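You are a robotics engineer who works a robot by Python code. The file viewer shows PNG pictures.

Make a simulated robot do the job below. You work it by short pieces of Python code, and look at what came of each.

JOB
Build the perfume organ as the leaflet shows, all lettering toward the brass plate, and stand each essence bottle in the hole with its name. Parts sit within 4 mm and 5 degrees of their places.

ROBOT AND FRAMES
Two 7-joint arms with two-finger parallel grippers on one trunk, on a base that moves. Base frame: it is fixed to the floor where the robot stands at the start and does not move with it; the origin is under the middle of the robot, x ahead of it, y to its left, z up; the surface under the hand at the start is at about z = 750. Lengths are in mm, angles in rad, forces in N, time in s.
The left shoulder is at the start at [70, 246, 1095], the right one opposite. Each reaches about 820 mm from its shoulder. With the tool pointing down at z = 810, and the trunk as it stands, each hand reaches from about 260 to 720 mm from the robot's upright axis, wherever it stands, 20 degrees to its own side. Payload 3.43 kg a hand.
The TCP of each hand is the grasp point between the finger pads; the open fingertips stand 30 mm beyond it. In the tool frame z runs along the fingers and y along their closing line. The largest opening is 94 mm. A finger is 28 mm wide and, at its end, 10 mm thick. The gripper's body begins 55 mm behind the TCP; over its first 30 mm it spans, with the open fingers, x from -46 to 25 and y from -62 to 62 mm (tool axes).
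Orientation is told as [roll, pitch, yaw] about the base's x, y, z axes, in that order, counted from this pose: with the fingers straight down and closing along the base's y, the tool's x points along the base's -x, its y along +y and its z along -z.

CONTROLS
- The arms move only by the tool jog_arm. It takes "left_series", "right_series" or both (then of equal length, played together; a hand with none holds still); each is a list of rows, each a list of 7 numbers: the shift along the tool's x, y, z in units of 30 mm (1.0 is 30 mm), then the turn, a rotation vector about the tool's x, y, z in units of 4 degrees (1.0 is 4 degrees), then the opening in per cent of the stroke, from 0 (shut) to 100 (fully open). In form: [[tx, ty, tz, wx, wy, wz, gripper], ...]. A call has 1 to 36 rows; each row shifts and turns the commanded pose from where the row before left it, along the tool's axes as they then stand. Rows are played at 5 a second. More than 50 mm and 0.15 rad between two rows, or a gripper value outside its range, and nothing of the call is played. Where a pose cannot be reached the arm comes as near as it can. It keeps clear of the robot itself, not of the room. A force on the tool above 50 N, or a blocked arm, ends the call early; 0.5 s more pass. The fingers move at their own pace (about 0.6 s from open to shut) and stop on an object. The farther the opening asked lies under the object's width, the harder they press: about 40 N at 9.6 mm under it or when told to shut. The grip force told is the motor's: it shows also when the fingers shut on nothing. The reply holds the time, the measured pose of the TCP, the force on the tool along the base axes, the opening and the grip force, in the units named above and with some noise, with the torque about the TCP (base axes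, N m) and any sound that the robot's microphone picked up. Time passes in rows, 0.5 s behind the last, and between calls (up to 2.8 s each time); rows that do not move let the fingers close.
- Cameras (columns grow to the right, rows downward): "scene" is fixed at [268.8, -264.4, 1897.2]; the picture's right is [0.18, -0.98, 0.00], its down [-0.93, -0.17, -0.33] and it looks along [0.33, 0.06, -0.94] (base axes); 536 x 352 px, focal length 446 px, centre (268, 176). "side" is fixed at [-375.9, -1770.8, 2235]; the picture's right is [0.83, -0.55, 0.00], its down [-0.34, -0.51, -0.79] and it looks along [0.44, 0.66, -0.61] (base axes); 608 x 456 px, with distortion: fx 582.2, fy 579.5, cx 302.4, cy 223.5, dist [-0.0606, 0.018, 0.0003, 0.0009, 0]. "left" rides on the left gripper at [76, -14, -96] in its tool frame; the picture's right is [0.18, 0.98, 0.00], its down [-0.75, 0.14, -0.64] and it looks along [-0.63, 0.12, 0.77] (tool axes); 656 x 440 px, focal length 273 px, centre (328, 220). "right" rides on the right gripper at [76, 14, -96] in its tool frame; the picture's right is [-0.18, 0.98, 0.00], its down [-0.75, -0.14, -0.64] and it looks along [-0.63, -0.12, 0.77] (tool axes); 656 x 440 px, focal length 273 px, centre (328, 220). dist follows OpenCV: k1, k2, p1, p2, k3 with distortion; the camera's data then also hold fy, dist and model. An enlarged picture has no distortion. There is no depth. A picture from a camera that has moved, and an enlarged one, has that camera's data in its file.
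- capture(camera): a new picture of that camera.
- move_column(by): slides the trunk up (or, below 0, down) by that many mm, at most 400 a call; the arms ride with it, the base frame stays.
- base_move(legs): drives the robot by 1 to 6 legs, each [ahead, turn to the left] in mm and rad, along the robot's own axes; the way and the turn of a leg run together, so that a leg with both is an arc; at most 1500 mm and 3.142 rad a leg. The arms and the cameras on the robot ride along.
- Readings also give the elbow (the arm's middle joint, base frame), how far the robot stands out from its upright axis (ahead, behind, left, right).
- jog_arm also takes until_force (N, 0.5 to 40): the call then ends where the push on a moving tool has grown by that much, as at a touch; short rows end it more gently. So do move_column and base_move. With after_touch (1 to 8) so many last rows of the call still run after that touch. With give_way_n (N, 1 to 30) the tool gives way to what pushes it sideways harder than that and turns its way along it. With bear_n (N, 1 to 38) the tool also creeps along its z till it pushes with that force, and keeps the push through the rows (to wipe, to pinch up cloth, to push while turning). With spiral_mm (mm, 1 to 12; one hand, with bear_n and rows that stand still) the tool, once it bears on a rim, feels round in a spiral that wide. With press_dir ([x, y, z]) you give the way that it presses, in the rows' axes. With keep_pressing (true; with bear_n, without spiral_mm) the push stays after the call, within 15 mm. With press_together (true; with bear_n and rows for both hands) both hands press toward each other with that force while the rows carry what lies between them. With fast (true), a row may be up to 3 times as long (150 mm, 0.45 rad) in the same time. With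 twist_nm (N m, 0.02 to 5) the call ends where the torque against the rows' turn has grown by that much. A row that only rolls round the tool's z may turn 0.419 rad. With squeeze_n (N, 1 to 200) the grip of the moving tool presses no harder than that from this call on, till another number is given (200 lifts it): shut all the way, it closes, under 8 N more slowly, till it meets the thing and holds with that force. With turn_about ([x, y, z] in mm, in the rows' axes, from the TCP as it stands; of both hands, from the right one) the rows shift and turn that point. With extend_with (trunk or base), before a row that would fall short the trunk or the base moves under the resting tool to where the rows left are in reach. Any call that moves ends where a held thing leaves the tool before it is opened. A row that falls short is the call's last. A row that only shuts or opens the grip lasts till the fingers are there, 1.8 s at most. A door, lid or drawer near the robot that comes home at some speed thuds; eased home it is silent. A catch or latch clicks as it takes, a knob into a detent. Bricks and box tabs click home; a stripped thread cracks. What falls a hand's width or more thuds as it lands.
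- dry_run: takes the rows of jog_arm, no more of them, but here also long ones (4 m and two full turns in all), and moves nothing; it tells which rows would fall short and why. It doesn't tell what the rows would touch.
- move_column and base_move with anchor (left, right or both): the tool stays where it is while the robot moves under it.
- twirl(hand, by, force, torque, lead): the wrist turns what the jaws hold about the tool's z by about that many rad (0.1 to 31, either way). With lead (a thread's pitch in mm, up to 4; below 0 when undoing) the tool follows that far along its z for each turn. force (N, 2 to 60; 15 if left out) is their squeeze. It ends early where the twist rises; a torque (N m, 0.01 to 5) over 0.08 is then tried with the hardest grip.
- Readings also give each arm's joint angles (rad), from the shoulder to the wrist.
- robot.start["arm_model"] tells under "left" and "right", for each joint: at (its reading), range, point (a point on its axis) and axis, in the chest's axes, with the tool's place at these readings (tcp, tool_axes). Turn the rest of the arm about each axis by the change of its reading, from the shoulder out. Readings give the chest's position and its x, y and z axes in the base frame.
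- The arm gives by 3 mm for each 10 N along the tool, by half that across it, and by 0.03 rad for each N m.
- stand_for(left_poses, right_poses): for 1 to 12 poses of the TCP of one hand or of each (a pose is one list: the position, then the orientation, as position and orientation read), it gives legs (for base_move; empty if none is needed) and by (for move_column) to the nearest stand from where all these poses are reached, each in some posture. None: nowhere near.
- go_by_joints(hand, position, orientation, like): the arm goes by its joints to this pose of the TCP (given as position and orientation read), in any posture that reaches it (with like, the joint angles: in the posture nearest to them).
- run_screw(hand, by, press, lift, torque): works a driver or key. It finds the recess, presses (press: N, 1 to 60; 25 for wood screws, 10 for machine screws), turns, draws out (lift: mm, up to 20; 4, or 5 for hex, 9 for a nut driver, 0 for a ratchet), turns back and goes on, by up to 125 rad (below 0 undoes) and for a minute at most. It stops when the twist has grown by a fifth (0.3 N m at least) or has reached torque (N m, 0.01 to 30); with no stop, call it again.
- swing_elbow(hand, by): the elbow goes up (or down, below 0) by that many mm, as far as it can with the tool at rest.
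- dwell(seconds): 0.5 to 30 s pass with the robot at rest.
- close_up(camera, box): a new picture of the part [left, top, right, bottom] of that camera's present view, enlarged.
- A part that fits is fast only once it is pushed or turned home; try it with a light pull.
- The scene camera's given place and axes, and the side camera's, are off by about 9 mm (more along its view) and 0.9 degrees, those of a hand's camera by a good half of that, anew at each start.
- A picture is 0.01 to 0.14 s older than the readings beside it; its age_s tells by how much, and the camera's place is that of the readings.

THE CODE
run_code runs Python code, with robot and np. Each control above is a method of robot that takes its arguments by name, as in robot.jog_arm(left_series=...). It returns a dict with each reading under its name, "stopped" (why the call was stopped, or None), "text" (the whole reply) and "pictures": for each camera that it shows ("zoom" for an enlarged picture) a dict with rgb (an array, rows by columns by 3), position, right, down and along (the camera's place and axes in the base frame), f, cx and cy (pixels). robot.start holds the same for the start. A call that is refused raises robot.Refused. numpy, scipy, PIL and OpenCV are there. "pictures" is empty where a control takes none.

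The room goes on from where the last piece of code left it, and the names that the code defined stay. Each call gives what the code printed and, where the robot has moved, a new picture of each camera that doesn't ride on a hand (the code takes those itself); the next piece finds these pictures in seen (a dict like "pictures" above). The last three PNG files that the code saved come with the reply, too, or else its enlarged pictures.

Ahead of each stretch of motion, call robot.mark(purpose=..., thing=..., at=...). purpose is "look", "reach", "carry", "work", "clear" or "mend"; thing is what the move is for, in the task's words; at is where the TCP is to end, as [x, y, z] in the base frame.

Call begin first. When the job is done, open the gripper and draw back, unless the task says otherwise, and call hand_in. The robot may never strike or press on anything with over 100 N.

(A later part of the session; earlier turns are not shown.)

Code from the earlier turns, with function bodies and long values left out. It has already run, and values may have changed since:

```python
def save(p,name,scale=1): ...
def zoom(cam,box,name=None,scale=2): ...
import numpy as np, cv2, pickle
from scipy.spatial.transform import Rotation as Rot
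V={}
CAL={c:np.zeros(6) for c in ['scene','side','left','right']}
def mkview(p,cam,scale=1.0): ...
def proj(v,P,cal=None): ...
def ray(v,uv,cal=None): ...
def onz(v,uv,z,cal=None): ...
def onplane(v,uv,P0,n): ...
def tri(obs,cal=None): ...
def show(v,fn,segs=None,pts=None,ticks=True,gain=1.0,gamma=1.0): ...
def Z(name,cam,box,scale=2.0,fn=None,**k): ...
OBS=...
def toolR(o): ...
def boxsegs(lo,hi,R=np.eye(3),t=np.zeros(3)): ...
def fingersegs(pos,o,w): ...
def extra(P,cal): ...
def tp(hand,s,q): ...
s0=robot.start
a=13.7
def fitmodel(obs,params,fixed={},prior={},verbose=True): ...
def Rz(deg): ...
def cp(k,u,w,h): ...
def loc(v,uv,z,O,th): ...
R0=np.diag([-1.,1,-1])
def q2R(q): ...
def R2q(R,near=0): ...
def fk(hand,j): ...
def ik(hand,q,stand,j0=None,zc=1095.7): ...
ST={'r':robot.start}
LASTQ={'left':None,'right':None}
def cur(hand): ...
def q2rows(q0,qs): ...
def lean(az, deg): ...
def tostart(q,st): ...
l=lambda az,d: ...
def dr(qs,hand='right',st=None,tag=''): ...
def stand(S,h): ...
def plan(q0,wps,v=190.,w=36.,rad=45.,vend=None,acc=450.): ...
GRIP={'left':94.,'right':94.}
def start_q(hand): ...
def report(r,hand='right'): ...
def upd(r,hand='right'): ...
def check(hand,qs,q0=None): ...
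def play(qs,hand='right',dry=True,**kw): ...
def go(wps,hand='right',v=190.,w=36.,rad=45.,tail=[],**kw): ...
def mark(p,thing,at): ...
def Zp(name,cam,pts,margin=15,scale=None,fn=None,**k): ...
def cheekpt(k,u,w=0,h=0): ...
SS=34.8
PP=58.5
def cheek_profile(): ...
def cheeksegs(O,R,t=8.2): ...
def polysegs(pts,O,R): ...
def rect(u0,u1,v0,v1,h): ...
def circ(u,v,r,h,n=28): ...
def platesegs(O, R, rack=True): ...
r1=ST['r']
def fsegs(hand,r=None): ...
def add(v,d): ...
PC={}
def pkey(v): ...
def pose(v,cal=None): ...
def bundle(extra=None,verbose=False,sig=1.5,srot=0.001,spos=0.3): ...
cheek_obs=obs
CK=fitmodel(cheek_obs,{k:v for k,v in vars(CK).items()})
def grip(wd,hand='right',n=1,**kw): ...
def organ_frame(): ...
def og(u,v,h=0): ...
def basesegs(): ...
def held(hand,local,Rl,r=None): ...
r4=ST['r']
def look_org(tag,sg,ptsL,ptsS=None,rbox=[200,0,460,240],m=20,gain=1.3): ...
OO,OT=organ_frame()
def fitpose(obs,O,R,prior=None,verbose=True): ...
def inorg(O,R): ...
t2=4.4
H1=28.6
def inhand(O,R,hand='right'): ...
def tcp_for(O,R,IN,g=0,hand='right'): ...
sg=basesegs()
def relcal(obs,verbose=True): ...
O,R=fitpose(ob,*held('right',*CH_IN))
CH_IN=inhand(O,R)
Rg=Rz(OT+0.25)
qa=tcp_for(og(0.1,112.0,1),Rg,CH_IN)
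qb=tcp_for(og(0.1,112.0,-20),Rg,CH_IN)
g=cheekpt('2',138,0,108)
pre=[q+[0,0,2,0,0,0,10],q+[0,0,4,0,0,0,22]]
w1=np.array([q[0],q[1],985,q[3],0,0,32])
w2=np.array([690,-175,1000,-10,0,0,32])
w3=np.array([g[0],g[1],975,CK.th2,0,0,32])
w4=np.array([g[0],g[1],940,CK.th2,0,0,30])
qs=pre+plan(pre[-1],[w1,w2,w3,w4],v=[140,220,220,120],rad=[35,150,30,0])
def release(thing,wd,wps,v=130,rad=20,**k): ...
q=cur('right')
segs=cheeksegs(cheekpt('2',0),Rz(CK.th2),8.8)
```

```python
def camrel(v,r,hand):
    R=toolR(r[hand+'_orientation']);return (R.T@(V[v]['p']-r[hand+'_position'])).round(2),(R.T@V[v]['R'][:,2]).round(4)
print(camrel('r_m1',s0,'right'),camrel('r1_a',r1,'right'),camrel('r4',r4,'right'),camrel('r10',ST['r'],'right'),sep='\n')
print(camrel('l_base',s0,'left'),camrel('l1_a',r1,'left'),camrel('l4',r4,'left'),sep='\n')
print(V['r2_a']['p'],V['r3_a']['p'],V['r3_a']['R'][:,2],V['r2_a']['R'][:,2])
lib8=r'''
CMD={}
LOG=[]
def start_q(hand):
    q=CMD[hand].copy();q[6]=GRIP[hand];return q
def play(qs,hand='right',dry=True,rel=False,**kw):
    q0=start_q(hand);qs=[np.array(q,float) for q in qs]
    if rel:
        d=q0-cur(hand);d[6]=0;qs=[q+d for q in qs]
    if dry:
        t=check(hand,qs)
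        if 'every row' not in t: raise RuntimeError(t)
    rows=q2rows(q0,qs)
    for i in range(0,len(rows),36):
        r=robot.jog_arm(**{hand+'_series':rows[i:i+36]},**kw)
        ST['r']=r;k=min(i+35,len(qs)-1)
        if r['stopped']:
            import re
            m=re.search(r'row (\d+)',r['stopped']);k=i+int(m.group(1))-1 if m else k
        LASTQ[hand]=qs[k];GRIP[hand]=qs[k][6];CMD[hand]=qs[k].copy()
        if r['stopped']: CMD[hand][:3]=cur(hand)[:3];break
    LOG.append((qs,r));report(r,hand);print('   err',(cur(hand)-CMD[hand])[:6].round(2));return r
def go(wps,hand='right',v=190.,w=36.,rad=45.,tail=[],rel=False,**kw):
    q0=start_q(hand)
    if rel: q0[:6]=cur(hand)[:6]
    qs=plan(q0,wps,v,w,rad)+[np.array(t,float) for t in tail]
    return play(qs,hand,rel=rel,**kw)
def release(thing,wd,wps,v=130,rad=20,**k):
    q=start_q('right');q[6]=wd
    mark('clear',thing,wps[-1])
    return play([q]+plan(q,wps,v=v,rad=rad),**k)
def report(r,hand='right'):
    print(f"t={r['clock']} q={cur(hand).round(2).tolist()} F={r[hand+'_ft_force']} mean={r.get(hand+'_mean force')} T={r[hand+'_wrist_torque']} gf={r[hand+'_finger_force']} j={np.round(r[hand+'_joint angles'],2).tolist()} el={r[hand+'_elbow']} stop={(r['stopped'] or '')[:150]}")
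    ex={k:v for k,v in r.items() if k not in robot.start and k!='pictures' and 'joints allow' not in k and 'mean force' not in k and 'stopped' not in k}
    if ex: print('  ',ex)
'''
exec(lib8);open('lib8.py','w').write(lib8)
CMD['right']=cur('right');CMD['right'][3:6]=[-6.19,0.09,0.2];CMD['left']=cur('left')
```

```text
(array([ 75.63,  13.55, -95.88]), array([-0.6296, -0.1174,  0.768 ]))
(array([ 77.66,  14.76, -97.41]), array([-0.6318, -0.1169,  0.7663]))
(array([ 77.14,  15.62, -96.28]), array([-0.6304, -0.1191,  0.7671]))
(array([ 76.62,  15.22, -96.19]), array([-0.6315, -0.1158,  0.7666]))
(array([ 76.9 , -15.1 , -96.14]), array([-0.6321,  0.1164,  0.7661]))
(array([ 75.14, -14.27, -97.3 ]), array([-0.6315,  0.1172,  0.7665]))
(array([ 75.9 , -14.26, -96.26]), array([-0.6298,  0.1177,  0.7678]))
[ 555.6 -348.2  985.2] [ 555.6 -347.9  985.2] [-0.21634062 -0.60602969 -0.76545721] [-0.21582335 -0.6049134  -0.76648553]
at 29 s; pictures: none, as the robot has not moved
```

```python
def mountR(hand):
    s=1 if hand=='left' else -1
    al=np.array([-0.631,0.1172*s,0.7669]);rt=np.array([0.1826*s,0.9832,0]);al/=np.linalg.norm(al);rt-=al*(rt@al);rt/=np.linalg.norm(rt)
    return np.stack([rt,np.cross(al,rt),al],1),np.array([76.3,-14.4*s,-96.2])
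def from_tcp(v,r):
    hand=v['cam'];M,t=mountR(hand);R=toolR(r[hand+'_orientation'])
    v.setdefault('given',(v['R'],v['p']));v['R']=R@M;v['p']=np.array(r[hand+'_position'])+R@t
def extra(P,cal):
    r=[]
    for g in (['B_FL','B_BR','B_BL','B_FR','SRf_i','SRf_o','SRb_i','SRb_o','SLf_o','SLf_i','SLb_i','SLb_o'],['Jasmine','Lily','Musk','Orange','Rose','Coffee','Lemon','Vanilla','Lime','Mint','Lavender','Sandal'],['P_BR','P_FR','P_FL','P_BL'],['G_FL','G_BL','G_FR','G_BR']):
        z=np.array([P[n][2] for n in g]); r+=list((z-z.mean())/0.15)
    return r
OBS_bak={k:list(v) for k,v in OBS.items()}
for n in OBS: OBS[n]=[o for o in OBS[n] if o[0]!='l5']
import copy
PC.clear();P=bundle(extra,srot=0.0015,spos=0.4);CALg=copy.deepcopy(CAL);Pg=P
grp={'s0':(s0,['l_base','l_f','l_m','r_f','r_m1','r_m2','r_m3','r_c1']),'r1':(r1,['r1_a','r1_b','l1_a']),'r4':(r4,['r4','l4'])}
for k,(r_,vs) in grp.items():
    for v in vs: from_tcp(V[v],r_)
PC.clear();P=bundle(extra,srot=0.0015,spos=0.4)
for n in ['SRf_i','SLb_o','Lime','Jasmine','P_BR']: print(n,P[n].round(1),(P[n]-Pg[n]).round(1))
```

```text
cost 122.8
scene [-0.12 -0.84 -0.07] [ 4.4 -9.9 -8.1] sd [0.1  0.08 0.05] [1.5 1.9 1. ]
side [0.27 0.26 0.11] [-2.5  5.2  6. ] sd [0.05 0.06 0.06] [2.3 2.  2.7]
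left [ 0.3  -0.61 -0.03] [ 3.1 -2.1  0.9] sd [0.11 0.1  0.08] [0.5 0.5 0.6]
right [-0.22 -0.29 -0.41] [3.3 2.5 3.1] sd [0.11 0.11 0.1 ] [0.4 0.4 0.5]
('left', 290, 269, 1029) [ 0.03 -0.07 -0.01] [0.1 0.1 0.2] sd [0.07 0.07 0.07] [0.4 0.4 0.4]
('left', 306, 104, 1030) [ 0.03  0.04 -0.08] [-0.1  0.  -0. ] sd [0.07 0.07 0.07] [0.4 0.4 0.4]
('left', 518, 100, 1176) [-0.02  0.02  0.08] [-0.1 -0.  -0.4] sd [0.06 0.07 0.07] [0.4 0.4 0.4]
('right', 384, -326, 1184) [-0.   -0.03  0.12] [0.3 0.1 0.2] sd [0.07 0.07 0.08] [0.4 0.4 0.4]
('right', 555, -348, 1059) [ 0.02  0.08 -0.04] [-0.4 -0.3 -0.1] sd [0.08 0.08 0.07] [0.4 0.4 0.3]
('right', 587, 94, 1084) [ 0.   -0.09 -0.05] [ 0.2 -0.1  0.1] sd [0.07 0.08 0.08] [0.4 0.4 0.4]
Rose [ 736.1 -254.7  837.9] [0.6 0.5 0.5] [0.7, 2.8, 5.8]
S2_FL [ 620.4 -217.2  790.8] [0.4 0.4 0.5] [0.5, 1.2, 5.7]
known [4.6, 6.1, 3.1, 7.6, 7.2, 14.8, 8.7, 8.5, 5.1, 5.5, 1.9, 1.4, 2.6, 3.3, 5.0, 2.0, 3.2, 2.8, 9.1, 6.2, 2.4, 3.6, 6.9]
cost 120.5
scene [-0.12 -0.82 -0.02] [ 4.  -9.6 -8.6] sd [0.1  0.08 0.05] [1.5 1.9 1. ]
side [0.25 0.28 0.16] [-3.5  4.5  4.4] sd [0.05 0.06 0.06] [2.3 2.  2.7]
left [ 0.2  -0.62  0.  ] [ 2.5 -2.6  0.6] sd [0.11 0.1  0.08] [0.5 0.5 0.6]
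right [-0.14 -0.27 -0.39] [2.7 2.7 2.9] sd [0.1  0.11 0.09] [0.4 0.4 0.5]
('left', 290, 269, 1028) [-0.01 -0.02  0.07] [0.2 0.2 0.2] sd [0.07 0.07 0.07] [0.4 0.4 0.4]
('left', 306, 104, 1028) [-0.   -0.05 -0.07] [ 0.  -0.   0.2] sd [0.07 0.07 0.07] [0.4 0.4 0.4]
('left', 519, 100, 1176) [-0.04  0.04  0.01] [-0.1 -0.1 -0.3] sd [0.07 0.07 0.06] [0.4 0.4 0.4]
('right', 383, -325, 1184) [-0.05 -0.01  0.05] [ 0.5 -0.2 -0.2] sd [0.07 0.07 0.07] [0.4 0.4 0.4]
('right', 554, -350, 1058) [-0.02  0.05 -0.  ] [-0.1 -0.1  0.4] sd [0.08 0.08 0.07] [0.4 0.4 0.4]
('right', 588, 93, 1084) [ 0.02 -0.06 -0.02] [0.2 0.  0.1] sd [0.08 0.08 0.08] [0.4 0.4 0.4]
Rose [ 736.  -255.   837.7] [0.6 0.5 0.5] [0.7, 2.6, 5.5]
Y_FR [ 451.9 -520.8  785.8] [0.5 0.5 0.7] [1.1, 2.1, 2.8, 4.1]
S2_FL [ 620.3 -217.3  790.6] [0.4 0.4 0.5] [0.5, 1.2, 5.7]
known [5.0, 7.7, 2.3, 6.9, 3.6, 12.7, 3.5, 2.5, 4.8, 5.4, 1.2, 1.0, 2.6, 3.4, 4.8, 1.1, 2.8, 3.8, 9.8, 6.4, 3.4, 3.3, 6.4]
SRf_i [539.1 105.1 775.4] [ 0.   0.  -0.2]
SLb_o [792.4 274.  775.4] [ 0.4 -0.1 -0.2]
Lime [ 676.2 -510.8  837.8] [-0.5 -0.5 -0.2]
Jasmine [ 493.  -235.4  837.7] [-0.3 -0.  -0.2]
P_BR [ 436.4 -650.2  767. ] [-0.7 -0.3 -0.3]
at 29 s; pictures: none, as the robot has not moved
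```

```python
def Z(name,cam,box,scale=2.0,fn=None,**k):
    r=robot.close_up(camera=cam,box=[int(round(b)) for b in box])
    V[name]=mkview(r['pictures']['zoom'],cam,scale)
    if cam in('left','right'): from_tcp(V[name],ST['r'])
    if fn: show(name,fn,**k)
    return V[name]
OO,OT=organ_frame()
for n in ['SLf_i','SLf_o','SLb_i','SLb_o','SRf_i','SRf_o','SRb_i','SRb_o','B_FL','B_BL','B_FR','B_BR']: print(n,inorg(P[n],np.eye(3))[0])
CK=fitmodel(cheek_obs,{k:v for k,v in vars(CK).items()},verbose=False)
r10=ST['r'];from_tcp(V['r10'],r10)
w=(30.3+3)/2
print(proj('r10',tp('right',r10,[a,w,30])),proj('r10',tp('right',r10,[a,-w,30])),'seen (733,529),(497,571)')
ob=[('r10',(592,408),(2*PP,-t2,H1+2*SS)),('r10',(642,402),(2*PP,t2,H1+2*SS)),('r10',(609,495),(2*PP+15.2,-t2,H1+2*SS)),('r10',(657,490),(2*PP+15.2,t2,H1+2*SS)),('r10',(533,108),(PP+15.2,-t2,H1+SS+27.2)),('r10',(654,791),(3*PP,-t2,128.6)),('r10',(700,784),(3*PP,t2,128.6))]
O,R=fitpose(ob,cheekpt('2',0),Rz(CK.th2),prior=[.01,.01,1,5,5,.01]);print(O-cheekpt('2',0),np.degrees(Rot.from_matrix(R).as_rotvec()),CK.th2)
g2=O+R@[138,0,108];print(g2,cheekpt('2',138,0,108))
```

```text
len 205.51024434606762 span 224.62969425109495 -13.860567979133876 -13.835169914548104 [664.64662025 185.01848124 775.41740704]
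SLf_i [-5.5000e-01  1.0768e+02  4.0000e-02]
SLf_o [-6.1000e-01  1.1682e+02  1.0000e-02]
SLb_i [2.0493e+02 1.0779e+02 1.0000e-02]
SLb_o [2.0493e+02 1.1696e+02 1.0000e-02]
SRf_i [-6.1000e-01 -1.0762e+02 -4.0000e-02]
SRf_o [-4.500e-01 -1.168e+02 -1.000e-02]
SRb_i [ 2.0503e+02 -1.0792e+02 -2.0000e-02]
SRb_o [ 2.0493e+02 -1.1693e+02  1.0000e-02]
B_FL [-1.2720e+01  1.4028e+02 -3.0000e-02]
B_BL [2.1707e+02 1.4013e+02 1.0000e-02]
B_FR [-1.3510e+01 -1.3954e+02  5.0000e-02]
B_BR [ 2.1691e+02 -1.3997e+02  6.0000e-02]
[737.26328597 528.23962492] [495.81780508 568.80226819] seen (733,529),(497,571)
res [0.8 0.1 0.3 0.6 0.6 2.2 2.1]
[4.50000442e-01 6.94817436e-01 2.66508634e-04] [-2.97135767e-05 -2.11994321e-04 -5.99268503e+00] -5.8821938895522745
[ 581.54290495 -681.38924531  866.40077992] [ 581.12082897 -681.81944329  866.4       ]
at 29 s; pictures: none, as the robot has not moved
```

```python
q=np.array([581.4,-681.5,866.4,-5.95,0,0,26.])
mark('reach','second side cheek',q)
go([[*q[:2],915,*q[3:]],q],v=100,rad=15)
r=grip(0)
r11=ST['r']
CH_IN=inhand(cheekpt('2',0,0.4),Rz(-5.95));print(CH_IN[0]);CH_IN=(CH_IN[0]*[1,0,1],R0.copy())
Z('r11','right',[200,0,460,240],2.0,'a.png',segs=cheeksegs(*held('right',*CH_IN),8.8));
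```

```text
t=31.0 q=[579.4, -682.1, 867.4, -5.84, -0.07, -0.17, 26.2] F=[-0.4, 0.3, 0.9] mean=None T=[-0.03, 0.03, 0.0] gf=0.1 j=[2.6, 1.29, -1.88, 0.87, 1.34, -1.47, -0.9] el=[508.8, -365.6, 1149.7] stop=
   err [-2.   -0.6   1.    0.11 -0.07 -0.17]
t=31.5 q=[579.5, -682.1, 867.0, -5.84, 0.04, -0.18, 12.6] F=[0.3, -0.4, -0.7] mean=[0.13, 0.23, -0.07] T=[-0.01, -0.04, 0.0] gf=40.2 j=[2.6, 1.29, -1.88, 0.87, 1.34, -1.47, -0.9] el=[509.5, -366.5, 1146.3] stop=
[136.74105225   0.82752952 108.19114594]
at 32 s; pictures: scene, side, a.png
```

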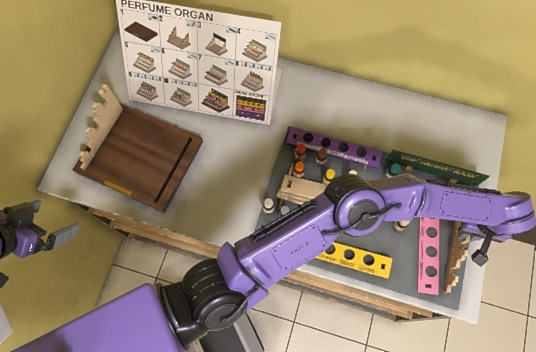

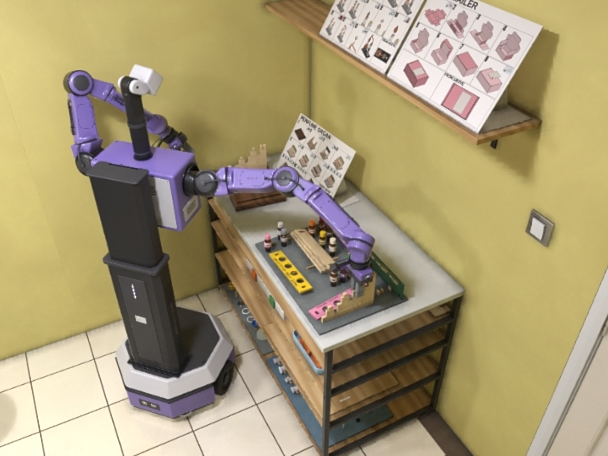

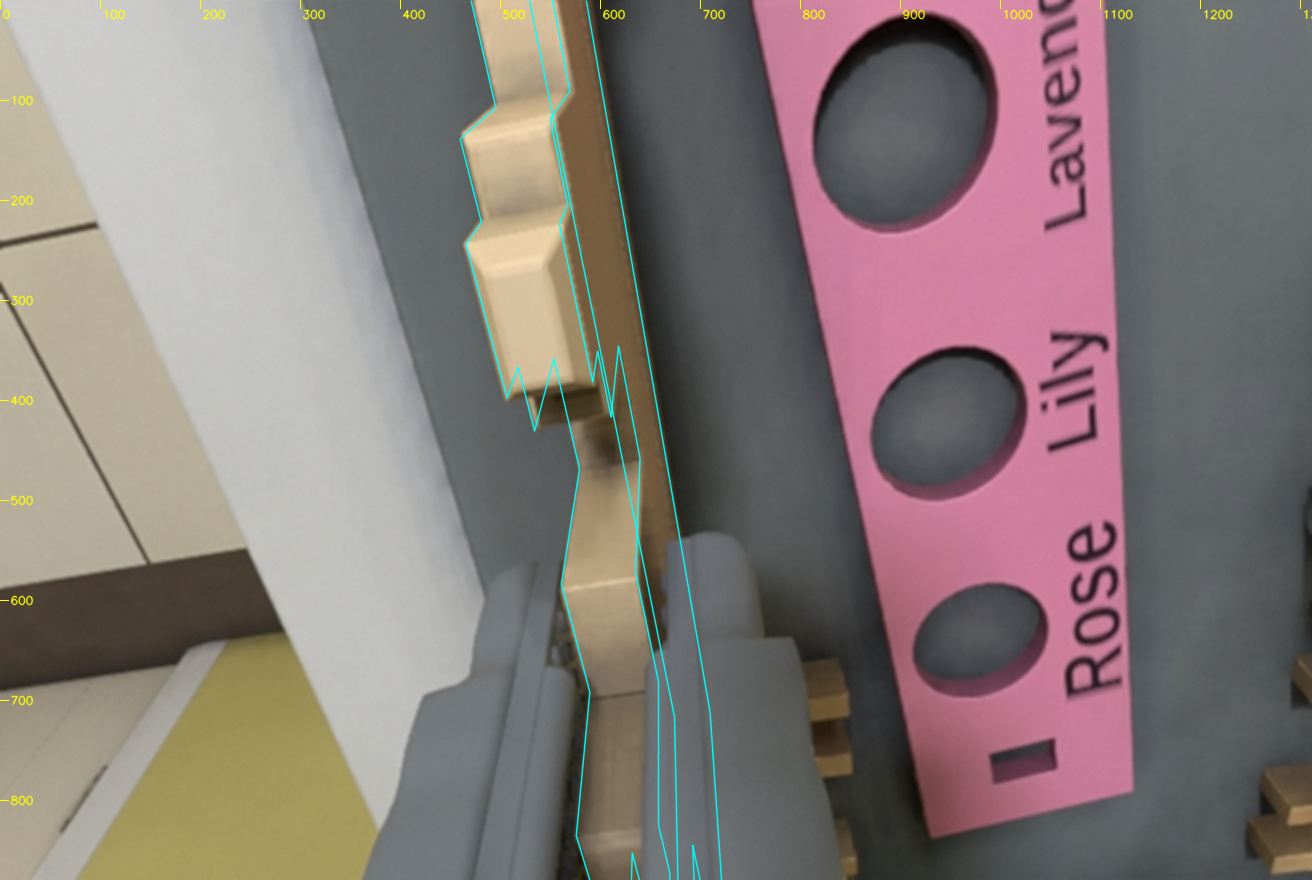

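```python
q=np.array([*(cheekpt('2',146.25,0.4,135)),-5.95,0,0,24.])
mark('mend','second side cheek',q)
q0=start_q('right');q0[6]=24
d=CMD['right']-cur('right');qt=q.copy();qt[:3]+=d[:3]
play([q0]+plan(q0,[qt],v=60))
r=grip(0)
r12=ST['r']
CH_IN=inhand(cheekpt('2',0,0.4),Rz(-5.95));print(CH_IN[0]);CH_IN=(CH_IN[0]*[1,0,1],R0.copy())
Z('r12','right',[200,0,460,240],2.0,'a.png',segs=cheeksegs(*held('right',*CH_IN),8.8));
```

```text
t=33.2 q=[590.2, -681.2, 893.8, -5.84, 0.04, -0.18, 23.6] F=[-0.8, 0.3, -0.2] mean=None T=[0.01, 0.0, 0.01] gf=0.1 j=[2.62, 1.26, -1.93, 0.84, 1.36, -1.54, -0.85] el=[511.3, -361.6, 1156.0] stop=
   err [-1.07  0.47  1.    0.11  0.04 -0.18]
t=33.8 q=[590.2, -681.6, 894.2, -5.96, -0.02, -0.23, 8.4] F=[-0.1, -0.4, 1.1] mean=[0.06, -0.12, 0.07] T=[-0.06, 0.03, -0.02] gf=39.9 j=[2.62, 1.26, -1.93, 0.84, 1.36, -1.54, -0.85] el=[511.3, -361.6, 1156.0] stop=
[147.54976793  -0.9452067  135.21088419]
at 34 s; pictures: scene, side, a.png
```

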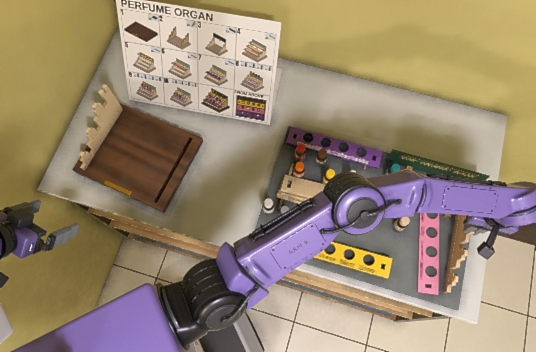

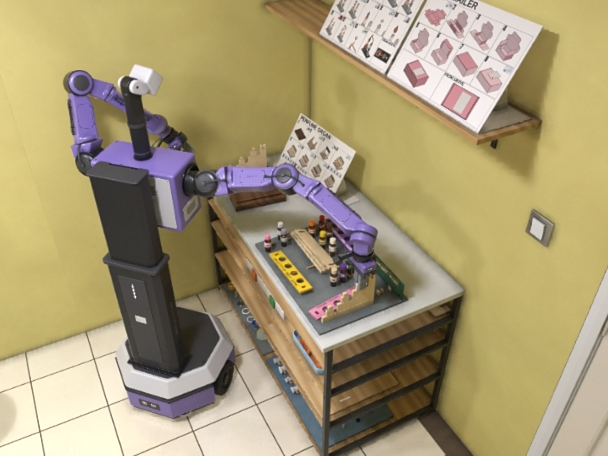

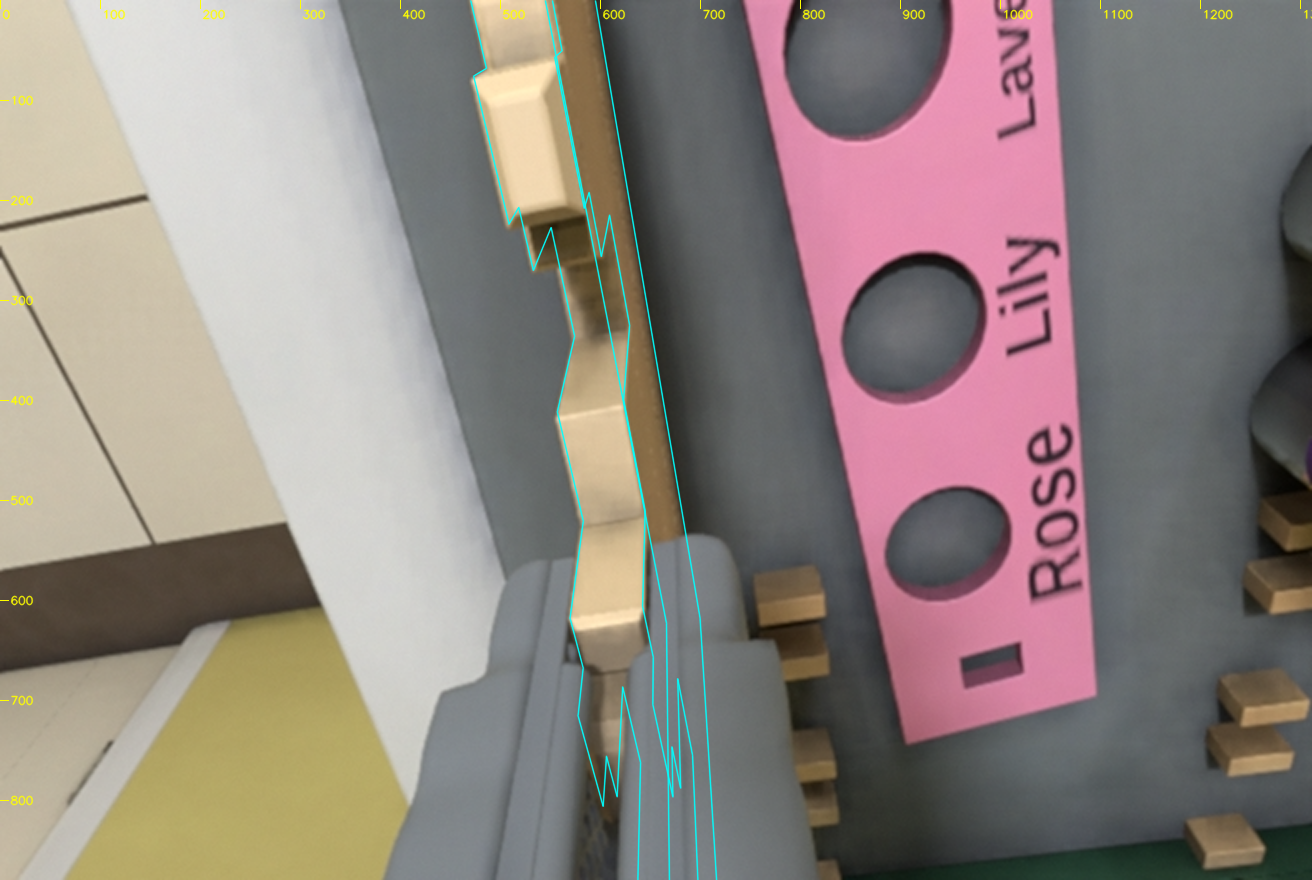

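```python
q=start_q('right')
t=tcp_for(og(0,-112.3,7),Rz(OT),CH_IN)
mark('carry','second side cheek',t-[0,0,23,0,0,0,0])
go([[q[0],q[1]+3,1000,q[3],0,0,0],[680,-300,1000,-9,0,0,0],[t[0],t[1]-10,990,OT,0,0,0],t],v=[130,200,200,90],rad=[18,150,45,0])
O,R=held('right',*CH_IN);print(inorg(O,R))
sg=basesegs()+cheeksegs(O,R,8.8)
look_org('13',sg,[og(0,-112.5,0),og(204,-112.5,0),og(0,-112.5,40)],[og(0,-112.5,0),og(204,-112.5,0),og(204,-112.5,100)])
```

```text
Traceback (most recent call last):
  File "code49", line 5, in <module>
    go([[q[0],q[1]+3,1000,q[3],0,0,0],[680,-300,1000,-9,0,0,0],[t[0],t[1]-10,990,OT,0,0,0],t],v=[130,200,200,90],rad=[18,150,45,0])
    ~~^^^^^^^^^^^^^^^^^^^^^^^^^^^^^^^^^^^^^^^^^^^^^^^^^^^^^^^^^^^^^^^^^^^^^^^^^^^^^^^^^^^^^^^^^^^^^^^^^^^^^^^^^^^^^^^^^^^^^^^^^^^^^
RuntimeError: right hand would fall short: row 19, 20, 21, 22, 23, 24, 25, 26, 27 (row 19: the arm would meet the robot's body; short by 35.0 mm and 0.017 rad; another posture of the arm reaches the last pose; with extend_with the robot looks for a place from which the rows are in reach)
at 34 s; pictures: scene, side
```

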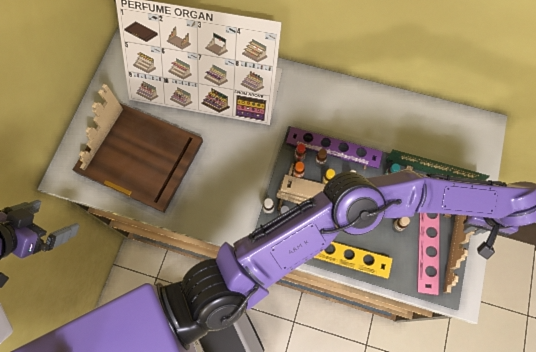

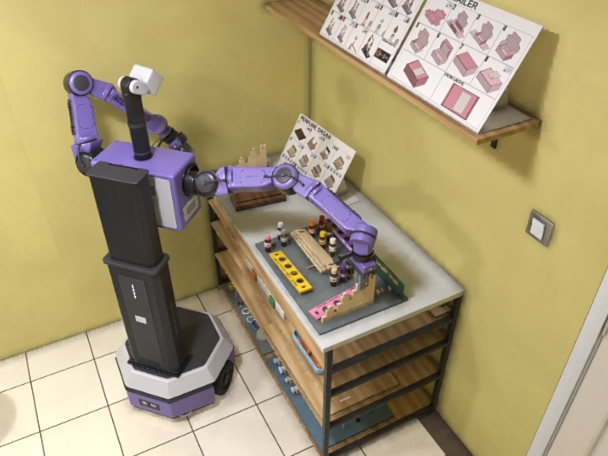

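```python
q=start_q('right')
for xm,z,x2 in [(720,1000,700),(760,1000,720),(780,992,760),(700,992,680),(800,992,780)]:
    wps=[[q[0],q[1]+3,z,q[3],0,0,0],[xm,-330,z,-9,0,0,0],[x2,-60,z-5,OT,0,0,0],[t[0],t[1],960,OT,0,0,0],t]
    qs=plan(q,wps,v=[130,200,200,150,90],rad=[18,150,80,30,0]);print(xm,z,x2,len(qs),check('right',qs))
j=np.array(ST['r']['right_joint angles']);print(ST['r']['chest position'])
```

```text
720 1000 700 28 every row is in reach
760 1000 720 28 every row is in reach
780 992 760 29 every row is in reach
700 992 680 27 right hand would fall short: row 20 (row 20: the arm would meet the robot's body; short by 38.0 mm and 0.017 rad; another posture of the arm reaches the last pose; with extend_with the robot looks for a place from which the rows are in reach)
800 992 780 29 every row is in reach
[112.5, -0.9, 1097.9]
at 34 s; pictures: scene, side
```

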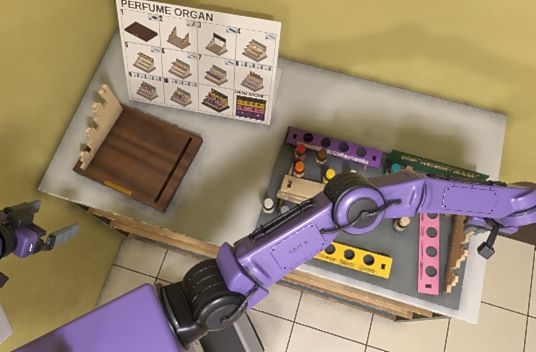

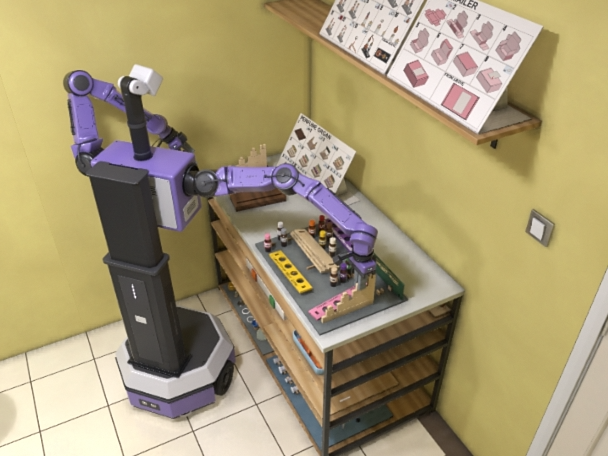

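```python
mark('carry','second side cheek',t-[0,0,23,0,0,0,0])
go([[q[0],q[1]+3,1000,q[3],0,0,0],[750,-330,1000,-9,0,0,0],[725,-60,995,OT,0,0,0],[t[0],t[1],960,OT,0,0,0],t],v=[130,200,200,150,80],rad=[18,150,80,30,0])
O,R=held('right',*CH_IN);print(inorg(O,R))
sg=basesegs()+cheeksegs(O,R,8.8)
look_org('13',sg,[og(0,-112.5,0),og(204,-112.5,0),og(0,-112.5,40)],[og(0,-112.5,0),og(204,-112.5,0),og(204,-112.5,100)])
```

```text
t=40.5 q=[680.7, 66.9, 915.6, -13.58, -0.11, 0.03, 8.4] F=[0.0, 0.2, 0.5] mean=None T=[-0.03, 0.01, 0.0] gf=40.2 j=[2.56, -0.22, -0.29, 1.86, 0.73, -0.95, 0.68] el=[425.3, 4.9, 1321.0] stop=
   err [-1.1   1.77 -2.03  0.27 -0.11  0.03]
(array([  -1.49, -111.81,    4.97]), array([-0.11, -0.  ,  0.27]))
at 40 s; pictures: scene, side, a.png, b.png, c.png
```

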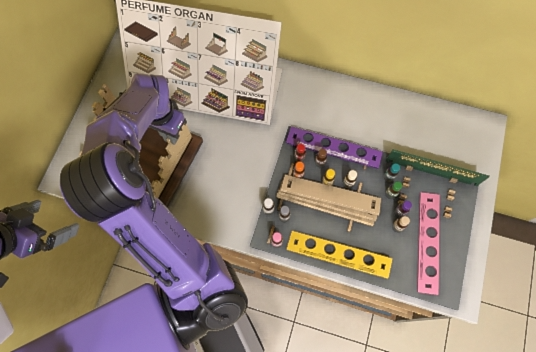

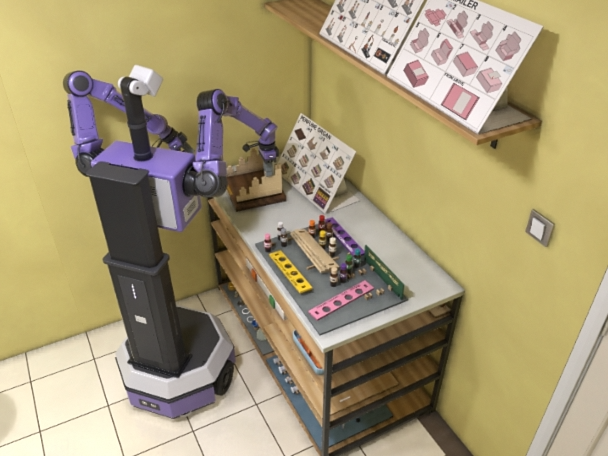

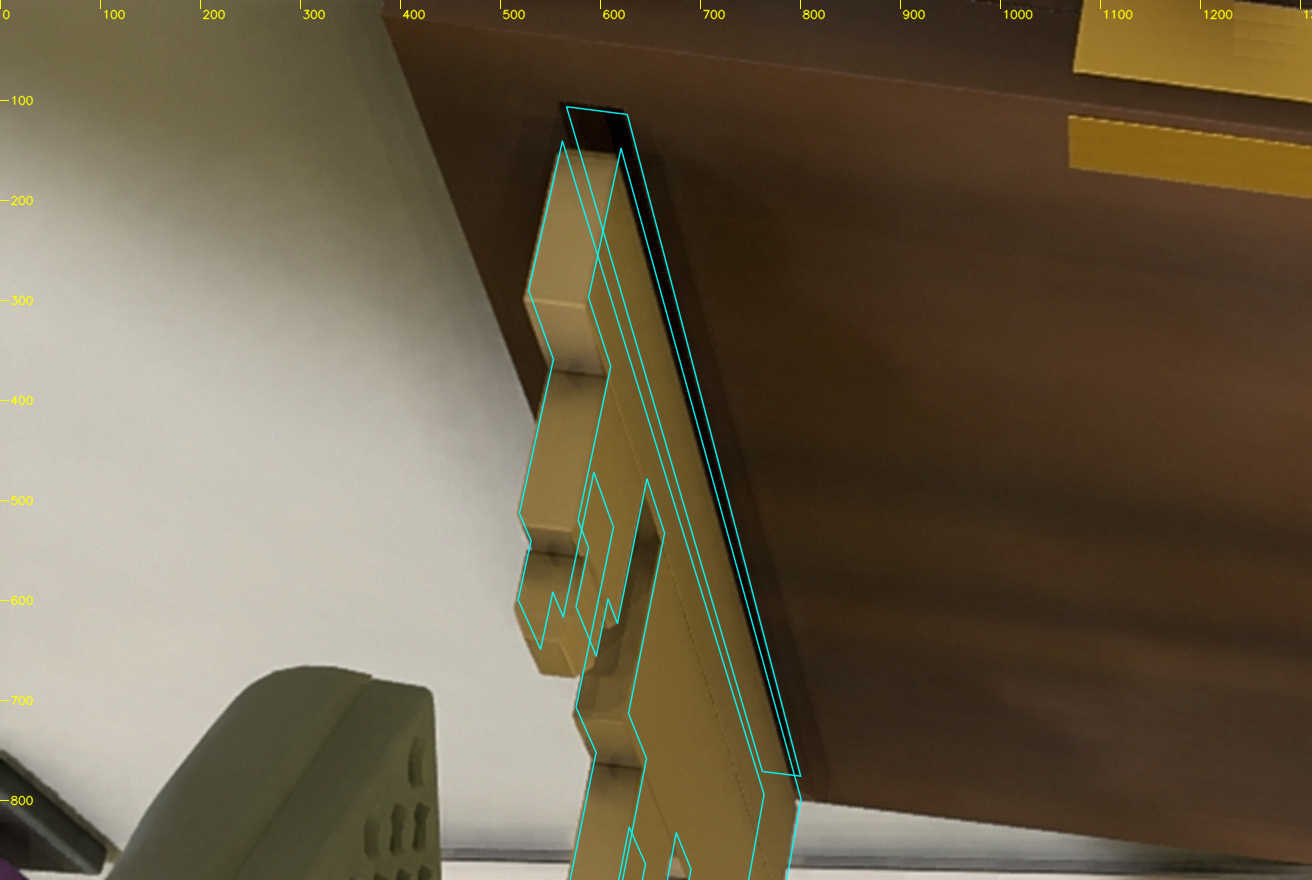

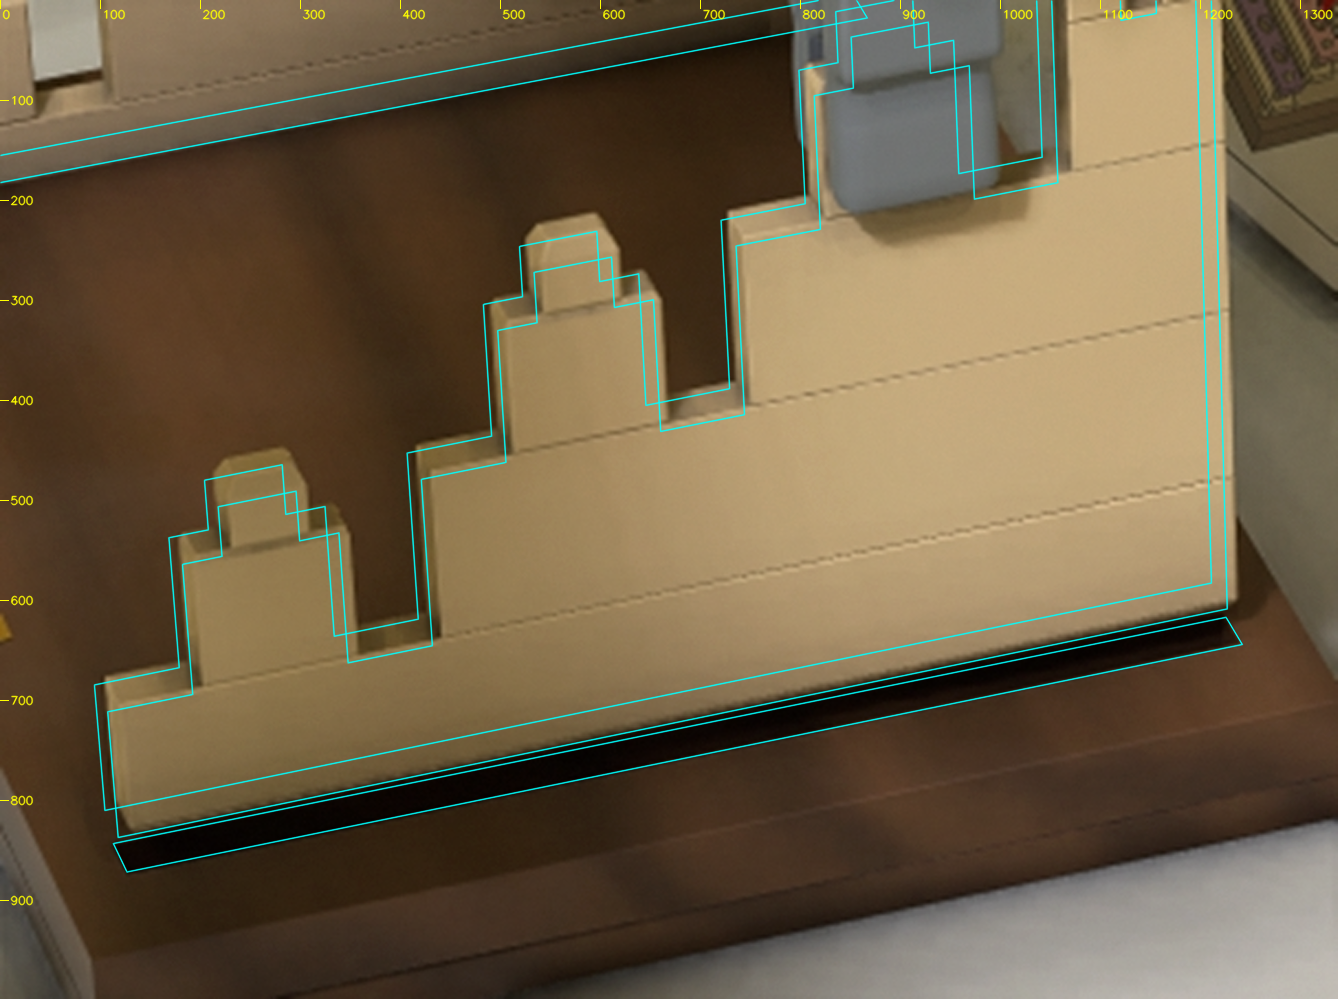

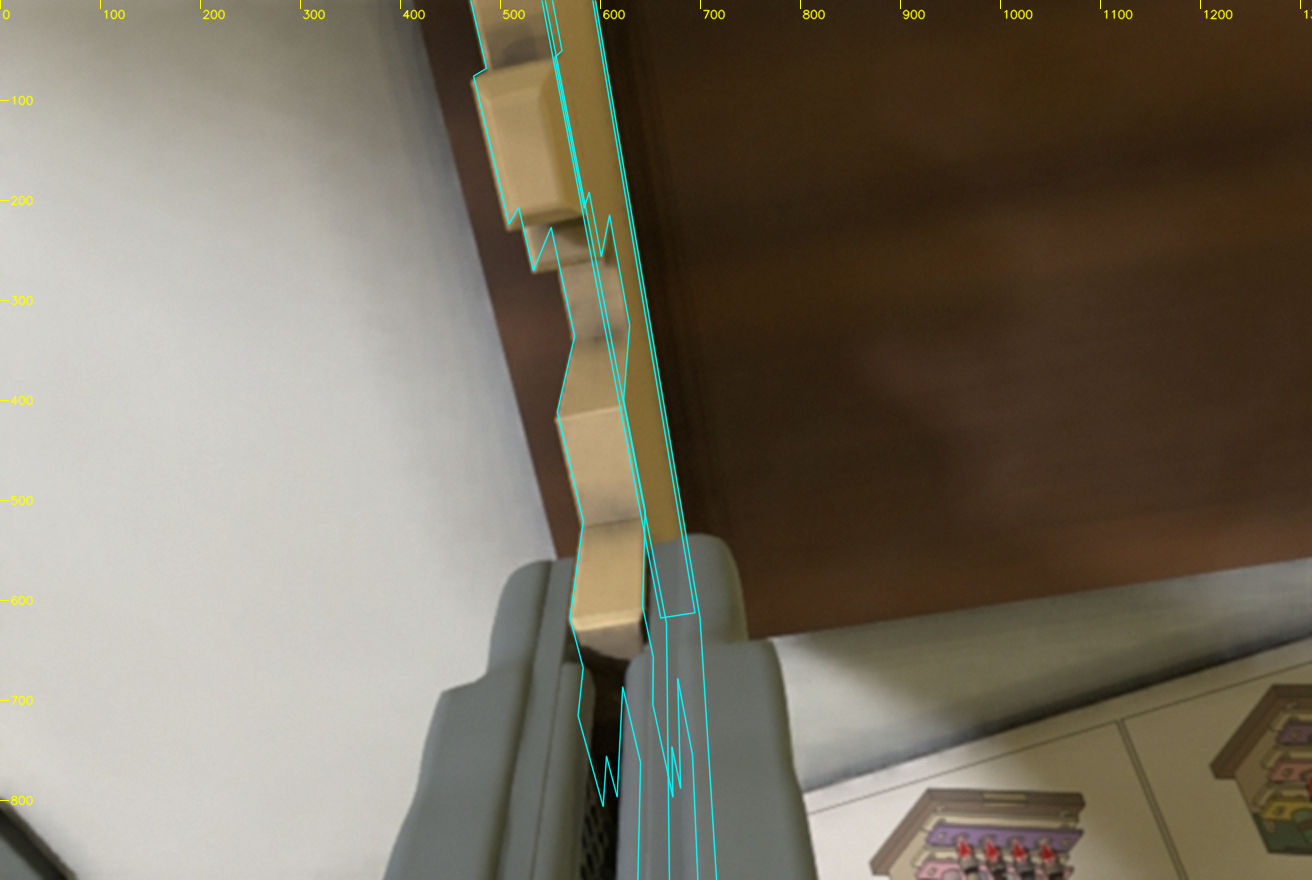

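```python
def dq(du=0,dv=0,dh=0,dyaw=0,about=None,q=None):
    q=(start_q('right') if q is None else q).copy()
    if dyaw:
        c=q[:3] if about is None else np.array(about)
        q[:3]=c+Rz(dyaw)@(q[:3]-c);q[3]+=dyaw;q[4:6]=(Rz(dyaw)@[q[4],q[5],0])[:2]
    q[:3]+=Rz(OT)@[du,dv,dh];return q
qa=dq(0,-0.9,-2);qb=dq(0,-0.9,-25.5)
r=play([qa,qa]+plan(qa,[qb],v=18),until_force=12)
O,R=held('right',*CH_IN);print(inorg(O,R))
look_org('14',None,[og(0,-112.5,0),og(204,-112.5,0),og(0,-112.5,40)],[og(0,-112.5,0),og(204,-112.5,0),og(204,-112.5,100)],rbox=None)
```

```text
t=43.0 q=[679.3, 64.6, 893.3, -13.58, -0.12, -0.03, 8.4] F=[-1.8, 0.1, 4.6] mean=None T=[0.01, -0.01, -0.06] gf=39.7 j=[2.51, -0.21, -0.28, 1.86, 0.72, -0.88, 0.65] el=[436.9, 8.3, 1309.7] stop=
   err [-2.28  0.35  1.17  0.27 -0.12 -0.03]
(array([  -2.16, -114.37,  -17.48]), array([-0.11, -0.06,  0.27]))
at 43 s; pictures: scene, side, a.png, b.png
```

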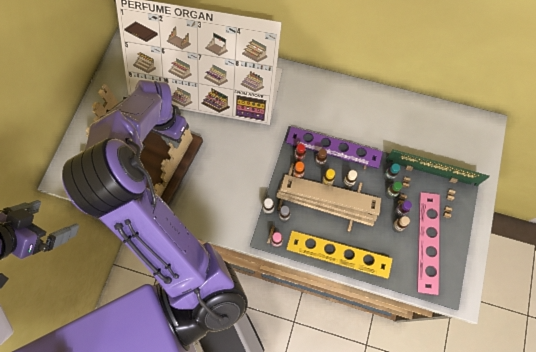

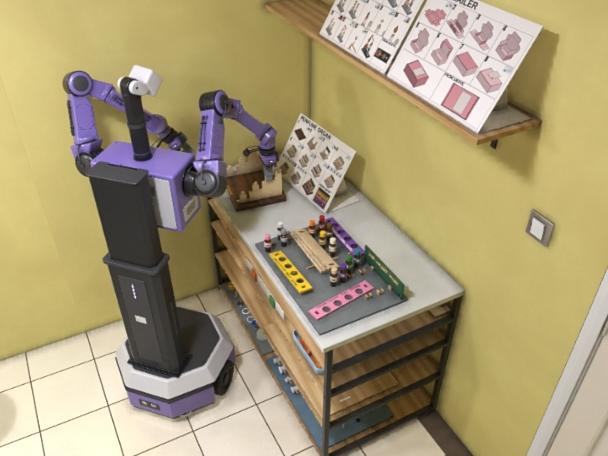

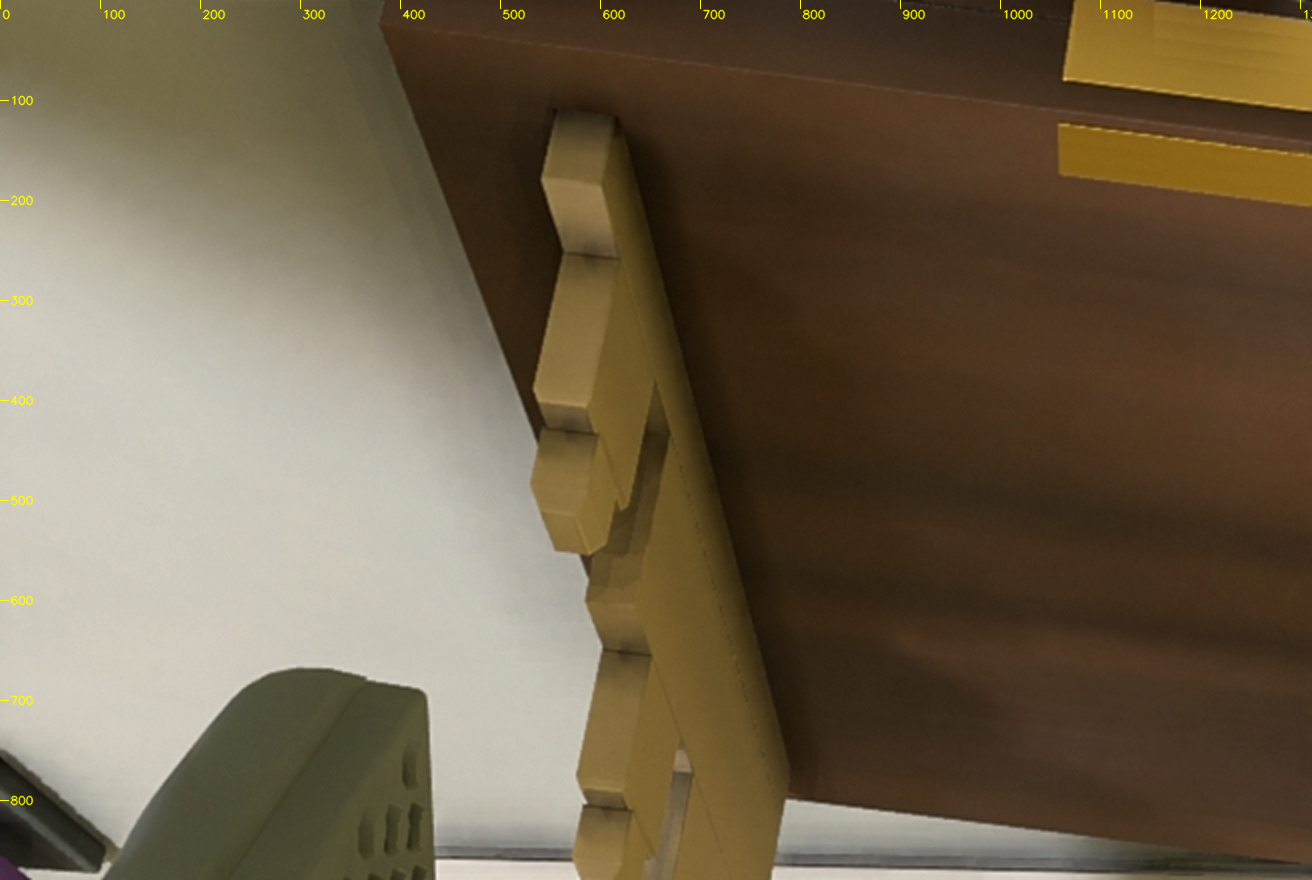

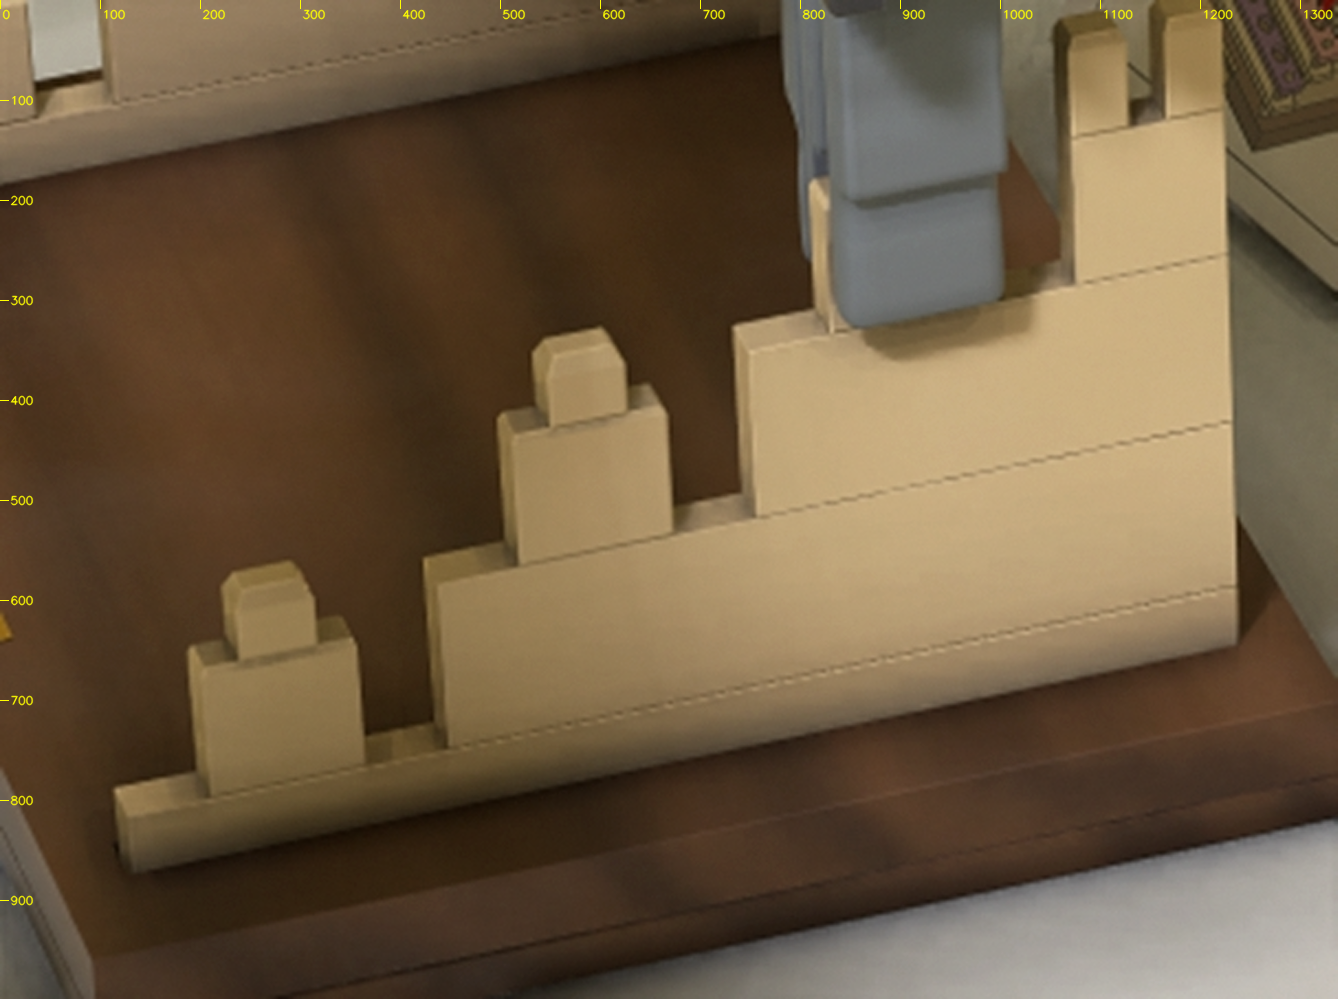

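```python
Zp('sd_g','side',[P['G_FR'],P['G_FR']-[0,0,76],P['G_FR']+[10,70,-76]],15,fn='a.png',gain=1.3)
Zp('sd_g2','side',[P['G_FL'],P['G_FL']-[0,0,76],P['G_FL']+[-10,-50,-76]],15,fn='b.png',gain=1.3)
Zp('sc_s','scene',[P['S3_FL'],P['S_BL'],P['S_BR'],P['S3_FR'],P['Lemon']],15,fn='c.png',gain=1.2)
for n in P:
    if n[0]=='G' or n[:2] in('S_','S2','S3'): print(n,P[n].round(1))
```

```text
S_BL [ 673.4 -225.1  782.5]
S_FL [ 626.7 -221.6  797.8]
S_BR [ 655.1 -484.1  776.9]
S_FR [ 608.1 -481.2  792.9]
G_FL [ 769.3 -488.5  834.5]
G_BL [ 774.  -489.6  834.6]
G_FR [ 740.2 -736.2  834.5]
G_BR [ 745.4 -737.   834.5]
S2_FL [ 620.3 -217.3  790.6]
S3_FL [ 612.4 -212.7  784. ]
S2_FR [ 592.6 -476.2  789.3]
S3_FLb [ 609.7 -212.7  776.4]
S_FLb [ 624.3 -221.6  790.4]
S3_FR [ 580.  -471.6  783.9]
at 43 s; pictures: a.png, b.png, c.png
```

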